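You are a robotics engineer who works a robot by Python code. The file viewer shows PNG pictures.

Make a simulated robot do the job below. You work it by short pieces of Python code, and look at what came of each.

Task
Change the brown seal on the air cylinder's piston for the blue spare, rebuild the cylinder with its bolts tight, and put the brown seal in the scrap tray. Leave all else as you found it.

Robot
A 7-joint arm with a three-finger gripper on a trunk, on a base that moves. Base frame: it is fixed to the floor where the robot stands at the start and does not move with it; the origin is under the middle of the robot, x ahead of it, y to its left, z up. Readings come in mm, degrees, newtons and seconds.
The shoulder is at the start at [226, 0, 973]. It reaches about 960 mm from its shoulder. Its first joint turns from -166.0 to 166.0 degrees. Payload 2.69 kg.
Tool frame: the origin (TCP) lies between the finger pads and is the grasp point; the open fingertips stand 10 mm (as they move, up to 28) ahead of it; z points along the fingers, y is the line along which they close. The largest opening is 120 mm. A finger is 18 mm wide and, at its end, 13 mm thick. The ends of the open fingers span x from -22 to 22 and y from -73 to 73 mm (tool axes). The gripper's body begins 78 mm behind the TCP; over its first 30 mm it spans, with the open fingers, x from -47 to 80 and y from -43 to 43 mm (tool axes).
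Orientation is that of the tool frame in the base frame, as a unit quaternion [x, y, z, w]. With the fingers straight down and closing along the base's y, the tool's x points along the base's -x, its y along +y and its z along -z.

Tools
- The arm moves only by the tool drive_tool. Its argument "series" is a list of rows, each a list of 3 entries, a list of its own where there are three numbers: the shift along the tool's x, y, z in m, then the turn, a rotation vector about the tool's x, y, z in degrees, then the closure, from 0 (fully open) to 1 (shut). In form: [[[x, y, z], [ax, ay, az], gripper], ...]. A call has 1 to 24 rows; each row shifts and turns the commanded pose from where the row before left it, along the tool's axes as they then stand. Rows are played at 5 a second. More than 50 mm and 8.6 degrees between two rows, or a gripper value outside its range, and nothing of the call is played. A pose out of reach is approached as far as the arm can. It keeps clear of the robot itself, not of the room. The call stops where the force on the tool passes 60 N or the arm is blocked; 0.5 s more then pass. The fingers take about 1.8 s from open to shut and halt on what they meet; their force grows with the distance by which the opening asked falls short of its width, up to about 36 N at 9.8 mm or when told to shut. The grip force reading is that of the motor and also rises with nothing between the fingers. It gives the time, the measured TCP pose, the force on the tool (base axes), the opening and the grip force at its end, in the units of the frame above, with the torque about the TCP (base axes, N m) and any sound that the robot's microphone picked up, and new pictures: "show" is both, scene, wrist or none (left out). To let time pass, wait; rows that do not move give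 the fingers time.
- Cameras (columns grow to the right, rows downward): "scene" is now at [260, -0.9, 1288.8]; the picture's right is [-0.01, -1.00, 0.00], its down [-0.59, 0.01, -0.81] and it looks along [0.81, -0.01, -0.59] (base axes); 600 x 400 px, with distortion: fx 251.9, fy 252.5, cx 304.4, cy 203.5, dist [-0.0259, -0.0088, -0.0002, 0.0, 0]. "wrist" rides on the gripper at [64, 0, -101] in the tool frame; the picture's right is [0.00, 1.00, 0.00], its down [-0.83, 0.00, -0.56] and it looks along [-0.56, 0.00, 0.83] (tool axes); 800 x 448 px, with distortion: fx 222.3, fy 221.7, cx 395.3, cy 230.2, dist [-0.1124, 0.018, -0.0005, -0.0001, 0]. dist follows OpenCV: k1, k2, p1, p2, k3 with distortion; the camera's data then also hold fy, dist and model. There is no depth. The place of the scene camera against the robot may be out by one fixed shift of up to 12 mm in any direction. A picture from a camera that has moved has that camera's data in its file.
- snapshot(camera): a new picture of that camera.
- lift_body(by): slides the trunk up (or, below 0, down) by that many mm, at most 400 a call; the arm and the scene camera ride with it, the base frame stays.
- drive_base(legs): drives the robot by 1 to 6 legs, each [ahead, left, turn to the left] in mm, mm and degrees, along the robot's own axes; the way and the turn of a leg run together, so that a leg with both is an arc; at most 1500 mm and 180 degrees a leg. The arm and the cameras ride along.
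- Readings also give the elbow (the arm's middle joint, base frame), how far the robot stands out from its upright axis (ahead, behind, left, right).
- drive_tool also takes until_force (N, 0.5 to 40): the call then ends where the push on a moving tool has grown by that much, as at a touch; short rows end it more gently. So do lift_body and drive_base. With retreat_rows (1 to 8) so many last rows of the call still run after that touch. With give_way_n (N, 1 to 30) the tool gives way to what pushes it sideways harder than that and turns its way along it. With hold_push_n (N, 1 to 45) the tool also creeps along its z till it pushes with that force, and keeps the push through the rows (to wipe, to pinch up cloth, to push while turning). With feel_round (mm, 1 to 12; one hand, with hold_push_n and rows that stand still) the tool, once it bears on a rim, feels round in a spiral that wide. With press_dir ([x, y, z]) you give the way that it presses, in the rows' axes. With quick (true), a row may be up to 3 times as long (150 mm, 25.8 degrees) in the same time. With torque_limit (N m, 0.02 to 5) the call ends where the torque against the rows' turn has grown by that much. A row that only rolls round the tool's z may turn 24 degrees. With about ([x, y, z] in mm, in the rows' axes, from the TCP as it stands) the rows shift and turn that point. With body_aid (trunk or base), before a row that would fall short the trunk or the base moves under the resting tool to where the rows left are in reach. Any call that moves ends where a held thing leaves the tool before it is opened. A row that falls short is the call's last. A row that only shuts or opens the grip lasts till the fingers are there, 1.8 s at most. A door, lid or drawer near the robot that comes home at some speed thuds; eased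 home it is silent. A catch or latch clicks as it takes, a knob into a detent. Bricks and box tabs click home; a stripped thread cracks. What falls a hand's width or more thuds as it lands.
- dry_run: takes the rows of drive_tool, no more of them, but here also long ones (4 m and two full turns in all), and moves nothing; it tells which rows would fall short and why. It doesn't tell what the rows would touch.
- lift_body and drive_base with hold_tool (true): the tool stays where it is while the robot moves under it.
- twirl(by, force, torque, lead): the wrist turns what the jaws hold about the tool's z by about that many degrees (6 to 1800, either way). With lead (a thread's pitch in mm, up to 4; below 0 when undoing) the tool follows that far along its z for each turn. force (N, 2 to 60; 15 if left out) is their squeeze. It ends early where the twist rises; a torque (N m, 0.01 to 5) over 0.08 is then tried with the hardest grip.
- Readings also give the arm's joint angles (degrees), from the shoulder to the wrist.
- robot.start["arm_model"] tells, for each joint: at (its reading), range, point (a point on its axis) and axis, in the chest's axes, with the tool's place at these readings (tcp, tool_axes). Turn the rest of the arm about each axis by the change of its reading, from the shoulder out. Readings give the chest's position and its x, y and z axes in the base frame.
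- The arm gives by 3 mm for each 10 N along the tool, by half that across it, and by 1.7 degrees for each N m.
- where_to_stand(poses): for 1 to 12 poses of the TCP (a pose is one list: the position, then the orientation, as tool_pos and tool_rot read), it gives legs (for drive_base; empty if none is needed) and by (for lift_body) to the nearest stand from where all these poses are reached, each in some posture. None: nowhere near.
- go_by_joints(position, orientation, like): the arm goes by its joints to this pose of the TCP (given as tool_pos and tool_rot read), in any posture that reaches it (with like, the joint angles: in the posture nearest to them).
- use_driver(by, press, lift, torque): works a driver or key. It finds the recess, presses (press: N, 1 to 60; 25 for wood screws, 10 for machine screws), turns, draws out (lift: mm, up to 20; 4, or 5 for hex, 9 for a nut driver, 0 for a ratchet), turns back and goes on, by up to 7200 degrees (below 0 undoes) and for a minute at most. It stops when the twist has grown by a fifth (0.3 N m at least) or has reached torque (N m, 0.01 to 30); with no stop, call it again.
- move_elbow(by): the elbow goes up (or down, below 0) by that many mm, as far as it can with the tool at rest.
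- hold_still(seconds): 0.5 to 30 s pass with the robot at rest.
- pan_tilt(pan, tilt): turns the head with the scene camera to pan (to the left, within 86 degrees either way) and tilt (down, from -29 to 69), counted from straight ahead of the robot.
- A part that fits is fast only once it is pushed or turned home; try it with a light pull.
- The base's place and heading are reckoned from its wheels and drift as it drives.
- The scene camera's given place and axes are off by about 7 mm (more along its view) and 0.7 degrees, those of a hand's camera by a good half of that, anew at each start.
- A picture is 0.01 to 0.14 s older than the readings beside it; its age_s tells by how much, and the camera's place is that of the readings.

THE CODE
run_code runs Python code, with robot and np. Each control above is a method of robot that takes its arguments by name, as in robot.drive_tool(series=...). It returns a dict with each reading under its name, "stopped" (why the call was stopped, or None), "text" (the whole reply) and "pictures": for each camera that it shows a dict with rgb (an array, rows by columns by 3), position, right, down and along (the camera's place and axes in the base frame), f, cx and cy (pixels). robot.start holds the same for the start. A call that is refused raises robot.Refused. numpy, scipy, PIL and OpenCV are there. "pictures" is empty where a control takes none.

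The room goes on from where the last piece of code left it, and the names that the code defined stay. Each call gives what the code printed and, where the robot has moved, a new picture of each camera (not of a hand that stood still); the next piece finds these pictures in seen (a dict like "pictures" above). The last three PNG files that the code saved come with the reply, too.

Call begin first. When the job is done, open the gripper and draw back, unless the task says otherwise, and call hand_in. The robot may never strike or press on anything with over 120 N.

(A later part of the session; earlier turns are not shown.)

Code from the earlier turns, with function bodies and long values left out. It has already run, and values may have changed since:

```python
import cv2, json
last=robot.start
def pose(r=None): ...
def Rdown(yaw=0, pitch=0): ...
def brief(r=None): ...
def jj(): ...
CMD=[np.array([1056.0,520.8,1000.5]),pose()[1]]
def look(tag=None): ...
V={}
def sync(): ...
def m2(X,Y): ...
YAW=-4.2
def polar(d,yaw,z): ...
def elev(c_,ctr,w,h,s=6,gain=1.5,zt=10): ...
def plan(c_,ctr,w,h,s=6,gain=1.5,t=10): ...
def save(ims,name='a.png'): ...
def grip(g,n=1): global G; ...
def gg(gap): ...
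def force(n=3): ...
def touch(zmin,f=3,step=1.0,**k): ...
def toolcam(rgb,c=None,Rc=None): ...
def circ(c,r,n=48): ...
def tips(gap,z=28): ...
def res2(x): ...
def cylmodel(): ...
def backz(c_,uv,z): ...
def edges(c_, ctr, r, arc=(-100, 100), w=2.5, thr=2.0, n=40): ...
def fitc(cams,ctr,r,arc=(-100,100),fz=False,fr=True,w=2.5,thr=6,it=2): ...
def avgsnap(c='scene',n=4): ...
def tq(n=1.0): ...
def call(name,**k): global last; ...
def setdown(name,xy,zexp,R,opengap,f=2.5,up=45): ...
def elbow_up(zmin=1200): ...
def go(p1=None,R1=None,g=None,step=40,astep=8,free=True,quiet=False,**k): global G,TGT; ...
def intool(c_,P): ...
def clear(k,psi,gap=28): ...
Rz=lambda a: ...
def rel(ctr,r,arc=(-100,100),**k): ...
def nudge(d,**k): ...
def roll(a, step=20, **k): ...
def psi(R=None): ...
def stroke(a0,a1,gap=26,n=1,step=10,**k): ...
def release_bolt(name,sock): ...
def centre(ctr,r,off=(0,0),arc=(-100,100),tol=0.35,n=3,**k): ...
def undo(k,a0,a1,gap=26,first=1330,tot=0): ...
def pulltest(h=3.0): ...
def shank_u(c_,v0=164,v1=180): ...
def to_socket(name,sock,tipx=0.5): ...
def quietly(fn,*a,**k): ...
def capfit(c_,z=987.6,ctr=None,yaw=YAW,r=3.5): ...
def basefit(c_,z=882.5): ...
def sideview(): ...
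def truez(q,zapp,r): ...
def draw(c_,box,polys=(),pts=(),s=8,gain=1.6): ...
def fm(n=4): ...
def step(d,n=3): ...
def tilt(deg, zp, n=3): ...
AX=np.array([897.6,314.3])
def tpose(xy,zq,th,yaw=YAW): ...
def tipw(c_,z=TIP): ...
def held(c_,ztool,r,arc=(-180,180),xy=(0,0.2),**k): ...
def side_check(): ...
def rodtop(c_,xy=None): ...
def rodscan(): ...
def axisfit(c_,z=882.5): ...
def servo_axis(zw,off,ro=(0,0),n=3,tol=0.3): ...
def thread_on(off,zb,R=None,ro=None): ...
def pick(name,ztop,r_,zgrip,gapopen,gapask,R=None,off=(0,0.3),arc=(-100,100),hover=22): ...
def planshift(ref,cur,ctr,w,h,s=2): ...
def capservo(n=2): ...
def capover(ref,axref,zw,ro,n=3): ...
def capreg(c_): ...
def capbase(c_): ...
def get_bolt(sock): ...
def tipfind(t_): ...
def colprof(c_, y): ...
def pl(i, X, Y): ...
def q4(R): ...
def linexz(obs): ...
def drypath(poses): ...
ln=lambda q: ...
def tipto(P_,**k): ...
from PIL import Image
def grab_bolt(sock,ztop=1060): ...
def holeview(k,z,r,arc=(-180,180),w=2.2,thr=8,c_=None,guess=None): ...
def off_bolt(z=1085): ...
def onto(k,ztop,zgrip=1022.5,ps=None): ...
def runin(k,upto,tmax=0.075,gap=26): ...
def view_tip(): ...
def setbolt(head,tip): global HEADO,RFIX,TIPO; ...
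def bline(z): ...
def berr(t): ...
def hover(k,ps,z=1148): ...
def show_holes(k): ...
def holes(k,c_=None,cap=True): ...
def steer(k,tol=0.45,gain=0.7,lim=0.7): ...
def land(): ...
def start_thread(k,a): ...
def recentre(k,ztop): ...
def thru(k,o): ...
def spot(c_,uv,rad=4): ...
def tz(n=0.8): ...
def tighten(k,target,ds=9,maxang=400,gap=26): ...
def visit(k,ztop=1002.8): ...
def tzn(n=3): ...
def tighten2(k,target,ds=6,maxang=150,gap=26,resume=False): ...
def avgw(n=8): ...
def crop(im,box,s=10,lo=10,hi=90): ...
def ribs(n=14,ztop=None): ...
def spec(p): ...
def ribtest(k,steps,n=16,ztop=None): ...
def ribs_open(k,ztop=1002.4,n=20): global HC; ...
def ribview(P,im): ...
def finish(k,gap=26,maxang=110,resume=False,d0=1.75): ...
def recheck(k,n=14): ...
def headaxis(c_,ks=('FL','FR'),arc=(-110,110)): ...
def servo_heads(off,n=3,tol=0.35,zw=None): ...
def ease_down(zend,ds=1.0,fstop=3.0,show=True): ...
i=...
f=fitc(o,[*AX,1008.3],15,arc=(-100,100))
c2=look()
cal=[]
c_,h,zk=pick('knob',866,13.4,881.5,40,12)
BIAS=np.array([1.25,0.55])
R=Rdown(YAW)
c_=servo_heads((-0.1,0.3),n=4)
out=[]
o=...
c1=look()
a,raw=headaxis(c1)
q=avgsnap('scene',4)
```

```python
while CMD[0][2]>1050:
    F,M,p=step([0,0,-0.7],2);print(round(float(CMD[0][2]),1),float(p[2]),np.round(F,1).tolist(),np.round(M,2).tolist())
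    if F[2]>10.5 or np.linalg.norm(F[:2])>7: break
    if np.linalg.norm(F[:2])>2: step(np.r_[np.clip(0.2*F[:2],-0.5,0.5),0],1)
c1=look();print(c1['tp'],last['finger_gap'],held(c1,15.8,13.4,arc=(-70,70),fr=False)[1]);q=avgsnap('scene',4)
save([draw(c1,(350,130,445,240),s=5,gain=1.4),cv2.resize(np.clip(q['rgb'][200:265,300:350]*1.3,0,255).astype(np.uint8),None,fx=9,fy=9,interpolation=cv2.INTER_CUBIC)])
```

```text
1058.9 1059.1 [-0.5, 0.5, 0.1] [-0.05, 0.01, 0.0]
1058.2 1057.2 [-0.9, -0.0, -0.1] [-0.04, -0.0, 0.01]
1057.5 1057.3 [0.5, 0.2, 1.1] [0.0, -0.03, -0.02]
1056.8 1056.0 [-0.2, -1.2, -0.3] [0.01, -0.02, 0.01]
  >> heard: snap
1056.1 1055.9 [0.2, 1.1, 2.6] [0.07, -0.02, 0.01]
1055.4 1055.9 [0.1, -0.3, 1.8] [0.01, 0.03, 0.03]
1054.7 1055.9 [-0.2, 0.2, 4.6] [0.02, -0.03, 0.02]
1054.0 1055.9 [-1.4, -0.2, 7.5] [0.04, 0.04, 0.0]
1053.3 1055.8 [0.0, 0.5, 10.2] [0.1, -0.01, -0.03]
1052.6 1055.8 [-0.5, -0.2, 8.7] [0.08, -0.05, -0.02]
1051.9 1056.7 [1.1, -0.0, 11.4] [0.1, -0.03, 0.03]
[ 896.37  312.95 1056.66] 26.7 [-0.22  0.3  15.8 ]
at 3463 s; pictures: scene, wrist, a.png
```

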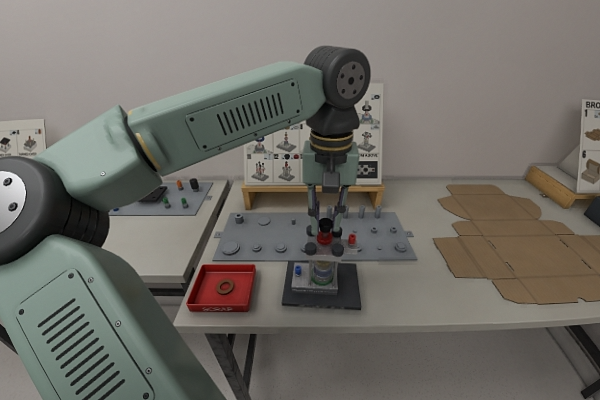

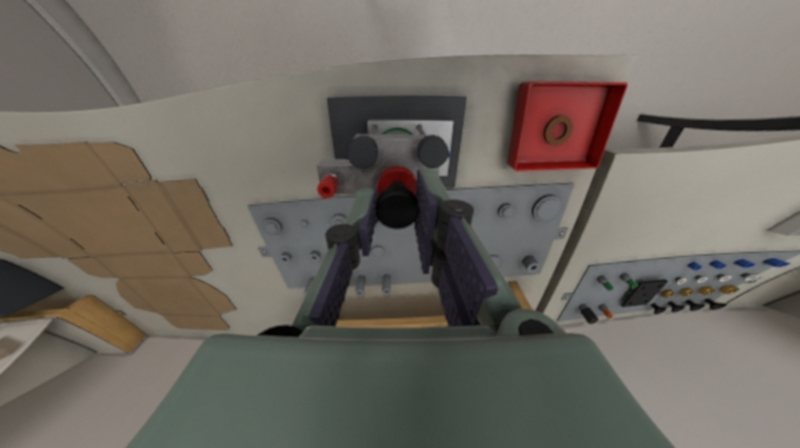

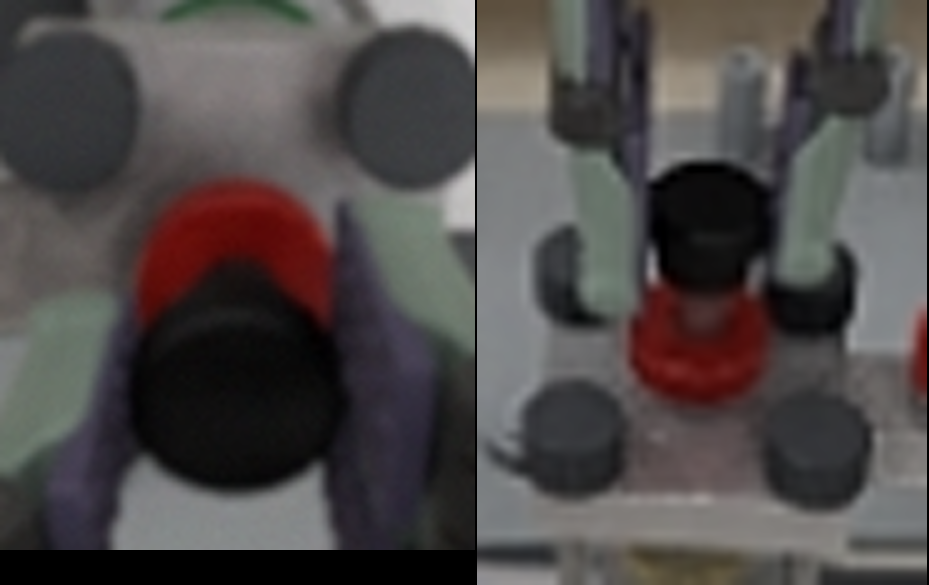

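```python
print(step([0,0,4.2],2));q0=avgsnap('scene',6);z0=CMD[0][2]
r=nudge([0,0,8],step=1,until_force=3.5);print(fm(5),pose()[0]);q1=avgsnap('scene',6)
r=nudge([0,0,z0+1-CMD[0][2]],step=1,until_force=3)
for i in range(6):
    F,M,p=step([0,0,-0.7],2);print(F,p)
    if F[2]>3: break
step([0,0,0.8],1)
grip(gg(31));grip(gg(38),2);r=nudge([0,0,1105-CMD[0][2]],step=6,until_force=3);brief();q2=avgsnap('scene',6)
save([cv2.resize(np.clip(q['rgb'][205:300,302:347]*1.4,0,255).astype(np.uint8),None,fx=9,fy=9,interpolation=cv2.INTER_CUBIC) for q in (q0,q1,q2)])
```

```text
(array([-1.01, -0.15,  3.8 ]), array([ 0.03,  0.  , -0.02]), array([ 898.74,  313.38, 1057.1 ]))
(array([-1.04, -0.05, -2.9 ]), array([ 0.07,  0.02, -0.02])) [ 897.37  312.15 1064.3 ]
[-0.95 -0.02  2.3 ] [ 895.74  313.48 1057.  ]
[-0.22  0.03  1.9 ] [ 895.74  313.48 1057.  ]
[0.5  0.07 5.2 ] [ 895.55  313.42 1057.  ]
t 3475.4 pos [ 896.82  312.81 1107.  ] z [0.002, 0.0, -1.0] yaw -4.3 F [0.06 0.13 0.  ] T [0. 0. 0.] gap 38.6 gf 0.1 stop None
at 3475 s; pictures: scene, wrist, a.png
```

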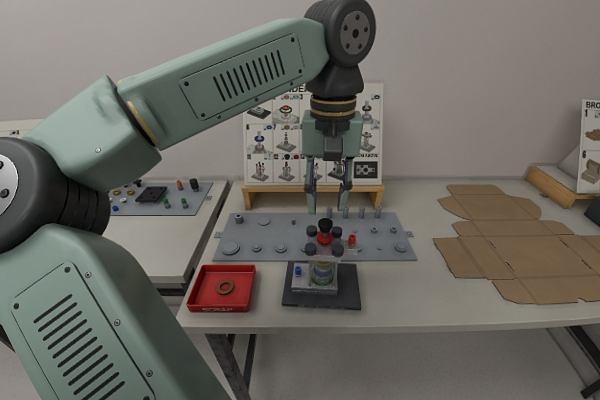

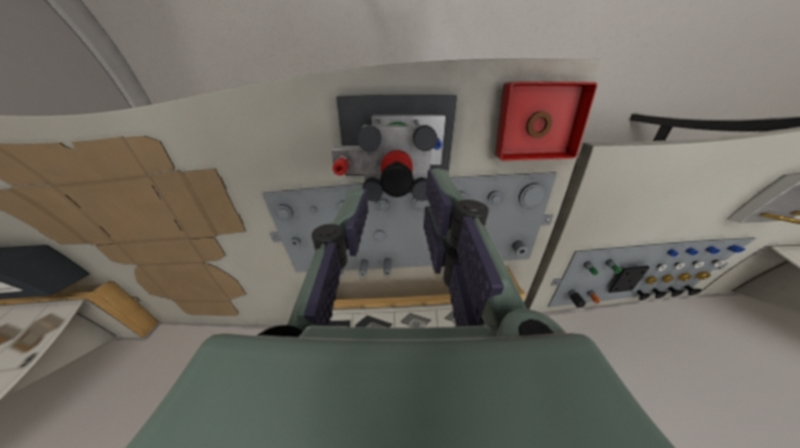

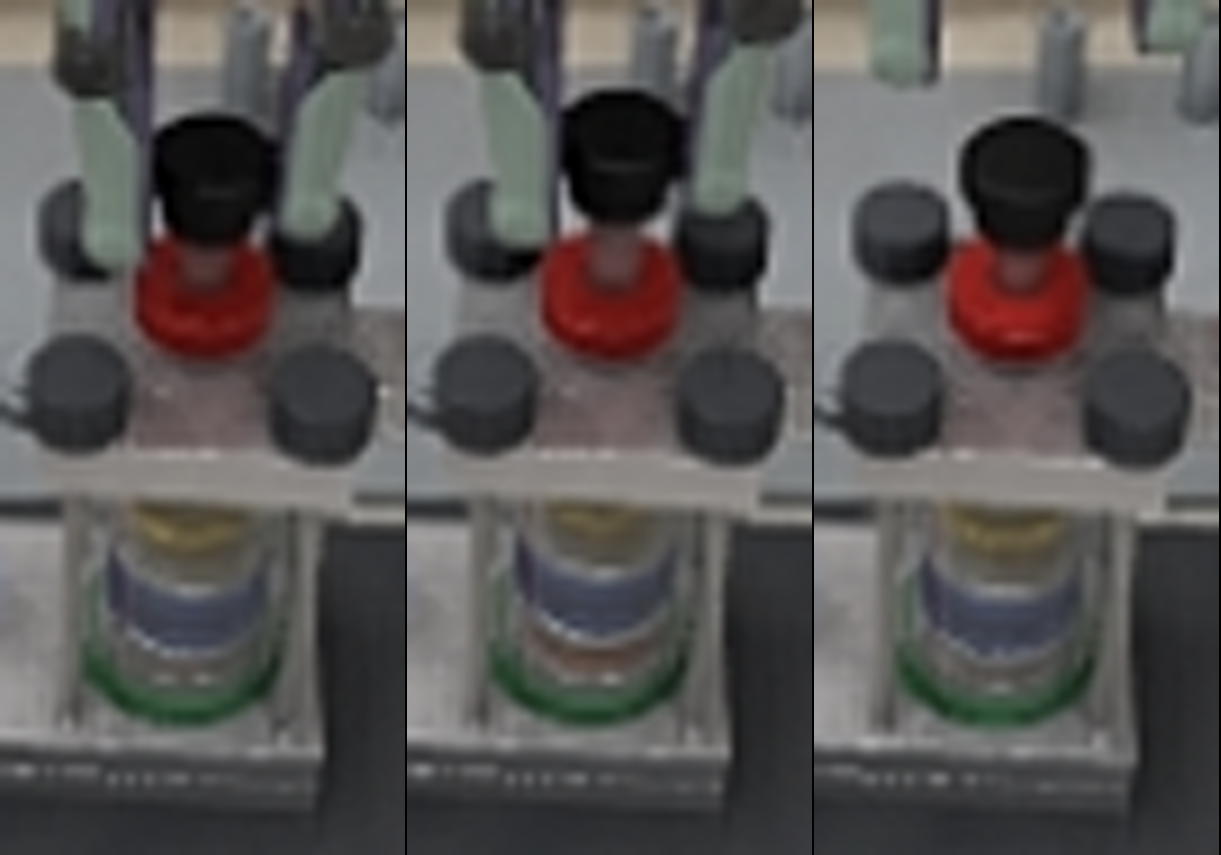

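```python
for k in ['s1','s2']: print(k,V[k].get('gap'),V[k].get('cmd'))
R1=V['s1']['tR'];p1=V['s1']['tp'];R2=V['s2']['tR'];p2=V['s2']['tp']
go([850,285,1115],Rdown(15,10),g=0);grip(0,2);go(p1-80*R1[:,2]+[0,0,15],R1,step=20);elbow_up(1170);jj()
r=go(p1-25*R1[:,2],R1,step=6,until_force=3);r=go(p1-4*R1[:,2],R1,step=4,until_force=3) if not r['stopped'] else r
brief();n1=look();n1['rgb']=avgw(6).astype(np.uint8)
save([elev(V['s1'],[*AX,960],130,200,s=5),elev(n1,[*AX,960],130,200,s=5)])
```

```text
s1 119.9 (array([840.78, 282.73, 999.79]), array([[-0.71, -0.5 ,  0.5 ],
       [-0.41,  0.87,  0.29],
       [-0.57, -0.  , -0.82]]))
s2 119.9 (array([839.01, 287.35, 970.2 ]), array([[-0.76, -0.38,  0.53],
       [-0.31,  0.92,  0.22],
       [-0.57,  0.  , -0.82]]))
   j [-47.2, 123.8, 50.3, 135.5, 68.0, 110.5, 54.9] elbow [ 723.03  550.74 1252.5 ] trunk [-612.0, 1.0]
t 3483.0 pos [ 838.92  280.1  1002.9 ] z [0.499, 0.285, -0.819] yaw 29.6 F [ 0.39 -0.5  -0.2 ] T [-0.02  0.02  0.02] gap 119.6 gf 0.1 stop None
at 3484 s; pictures: scene, wrist, a.png
```

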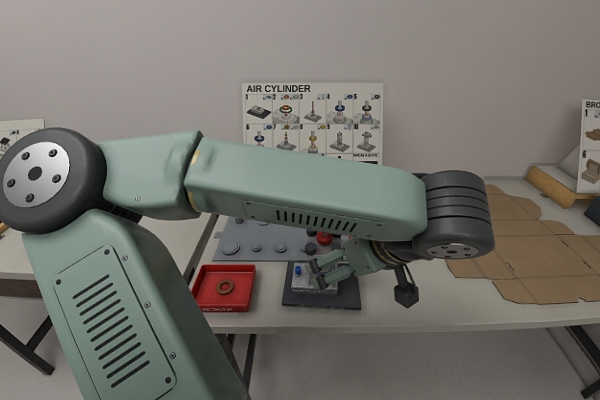

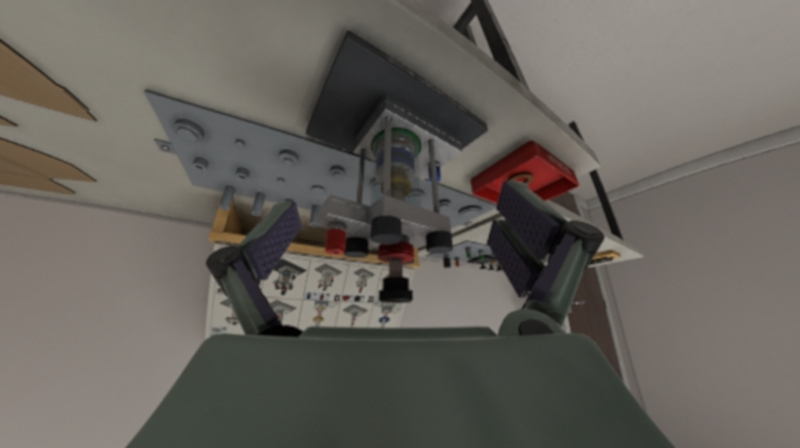

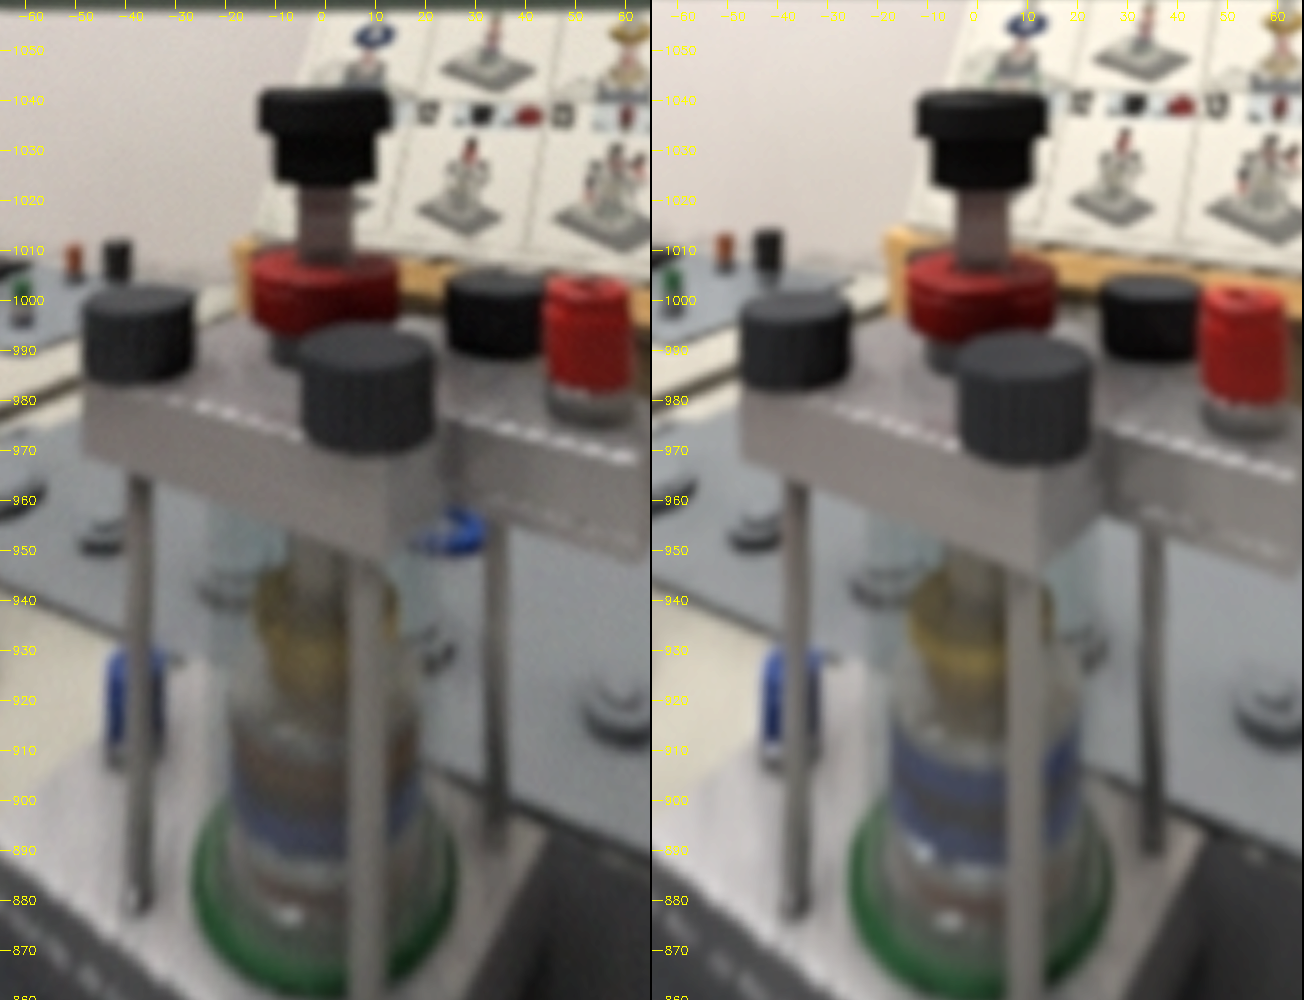

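```python
go(p1-80*R1[:,2]+[0,0,15],R1,step=10,until_force=4);go([830,330,1125],Rdown(10,10),step=25);go([850,520,1130],Rdown(0),step=25);elbow_up(1200)
t_=look();brief();jj()
go([790,600,1130],Rdown(0),step=25);brief();jj()
q=avgsnap('scene',6)
Image.fromarray(cv2.resize(np.clip(q['rgb'][70:350,150:570]*1.2,0,255).astype(np.uint8),None,fx=3.2,fy=3.2,interpolation=cv2.INTER_CUBIC)).save('final_scene.png')
save([plan(t_,[885,520,852],150,150,s=5,gain=1.3)],'tray.png')
Image.fromarray(cv2.resize(robot.start['pictures']['scene']['rgb'],None,fx=2,fy=2,interpolation=cv2.INTER_CUBIC)).save('start.png')
```

```text
t 3491.9 pos [ 850.06  519.45 1130.7 ] z [-0.002, -0.0, -1.0] yaw -0.1 F [-0.7   0.49 -0.5 ] T [0.02 0.05 0.  ] gap 119.6 gf 0.2 stop None
   j [-83.7, 113.0, 54.6, 103.4, 56.1, 115.5, 145.0] elbow [ 574.38  678.45 1193.9 ] trunk [-612.0, 1.0]
OFF [ 55.87 -74.71   1.  ] [-0.13  0.09 -0.06]
t 3492.4 pos [ 845.87  525.29 1131.  ] z [-0.002, -0.002, -1.0] yaw -0.1 F [-0.11 -0.89  0.  ] T [-0.02 -0.02  0.  ] gap 119.6 gf 0.1 stop None
   j [-84.3, 112.6, 54.3, 103.6, 56.2, 115.8, 145.4] elbow [ 568.22  679.66 1192.4 ] trunk [-612.0, 1.0]
at 3492 s; pictures: scene, wrist, final_scene.png, tray.png, start.png
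```

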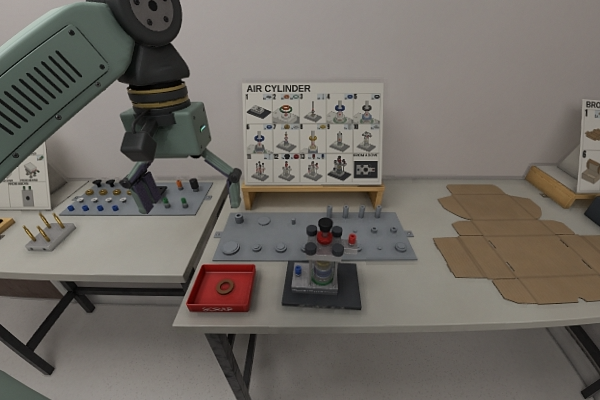

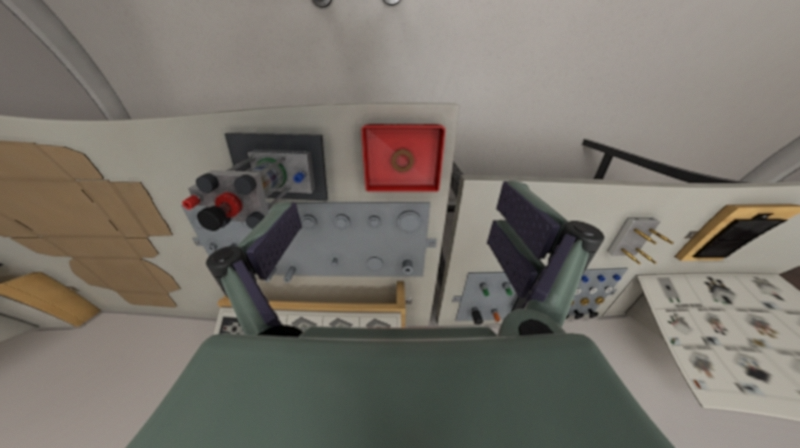

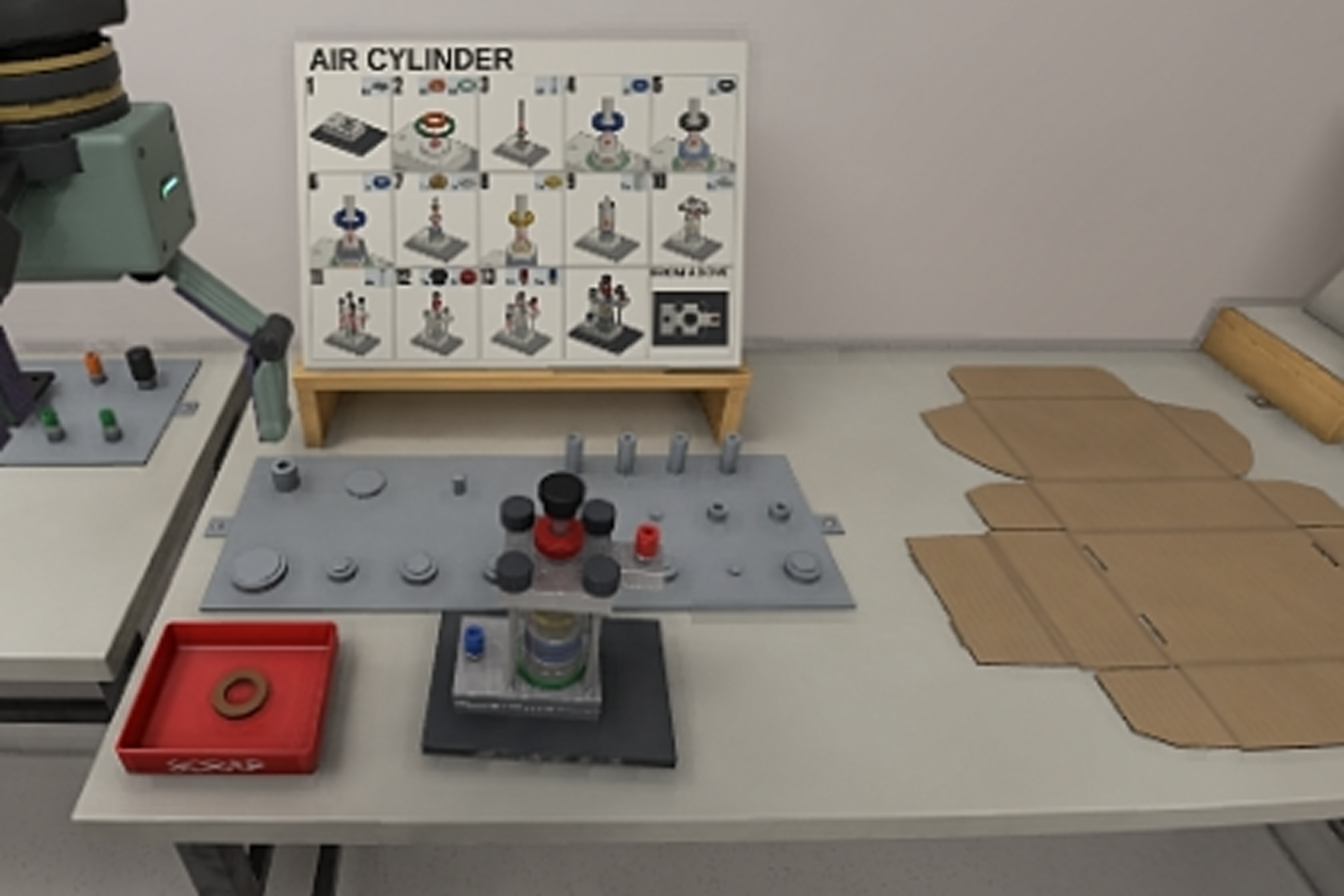

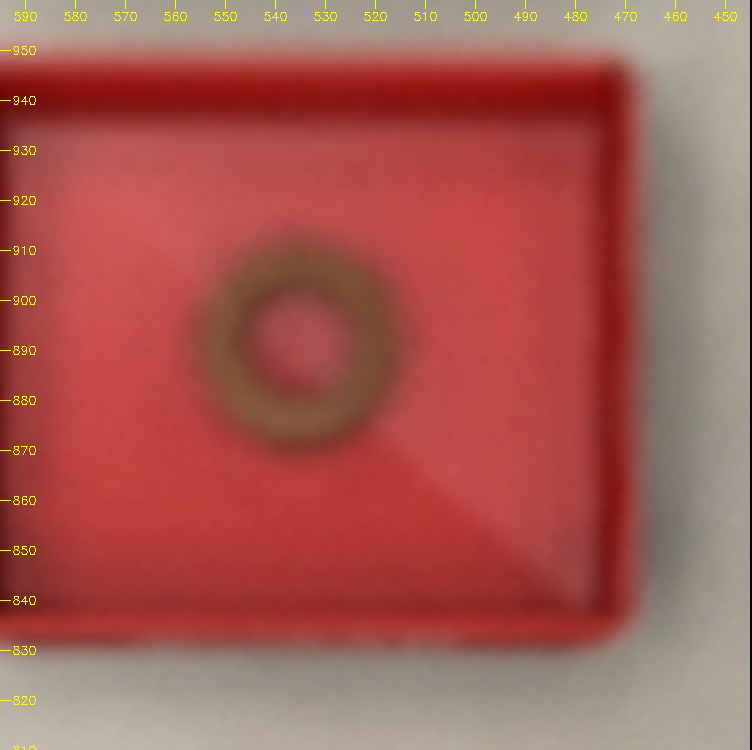

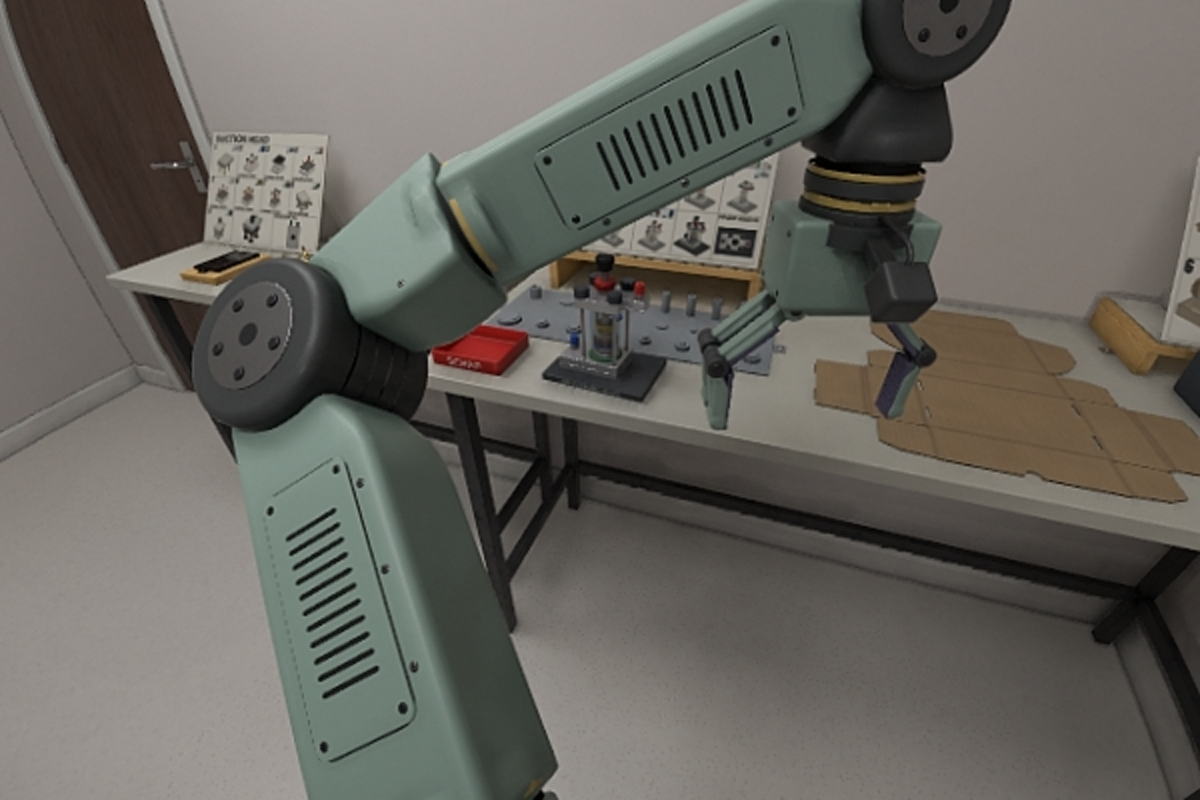

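```python
print(last['text'][:600])
r=call('hold_still',seconds=2.0);brief(r)
```

```text
time_s: 3492.4
tool_pos: [972.7, 212.8, 1131.0]
tool_rot: [0.17, 0.986, -0.001, -0.001]
ft_force: [-0.4, -0.8, 0.0]
ft_torque: [-0.03, -0.01, 0.0]
finger_gap: 119.6
grip_force: 0.1
joint angles: [-84.3, 112.6, 54.3, 103.6, 56.2, 115.8, 145.4]
elbow: [762.5, 451.0, 1192.4]
out of reach, approached as far as the arm can: row 1 (row 1: the arm would meet the robot's body; short by 15.0 mm and 0.0 degrees)
joints allow a turn about the tool's z of: [20.0, 0.0]
trunk travel left (down, up): [-612.0, 1.0]
robot x, y, heading: [388.5, 246.8, -19.6]
stands out: [615.0, 306.0, 394.0, 306.0]
chest posit
t 3494.4 pos [ 846.07  525.04 1131.  ] z [-0.002, -0.0, -1.0] yaw -0.1 F [0.12 0.57 0.2 ] T [ 0.   -0.04 -0.01] gap 119.6 gf 0.1 stop None
at 3494 s; pictures: scene, wrist
```

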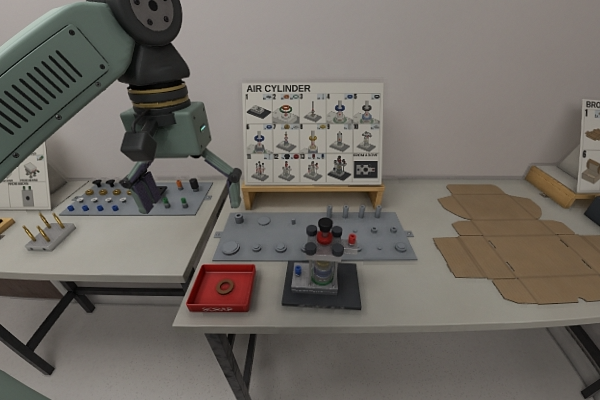

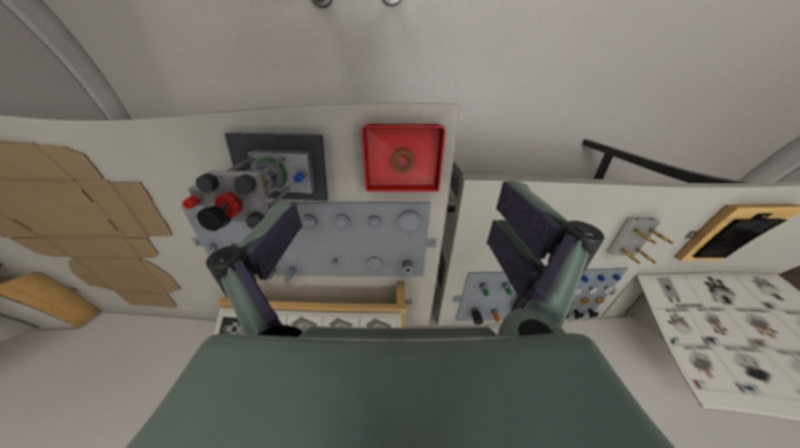

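Request:
hand_in()

```text
Handed in.
```

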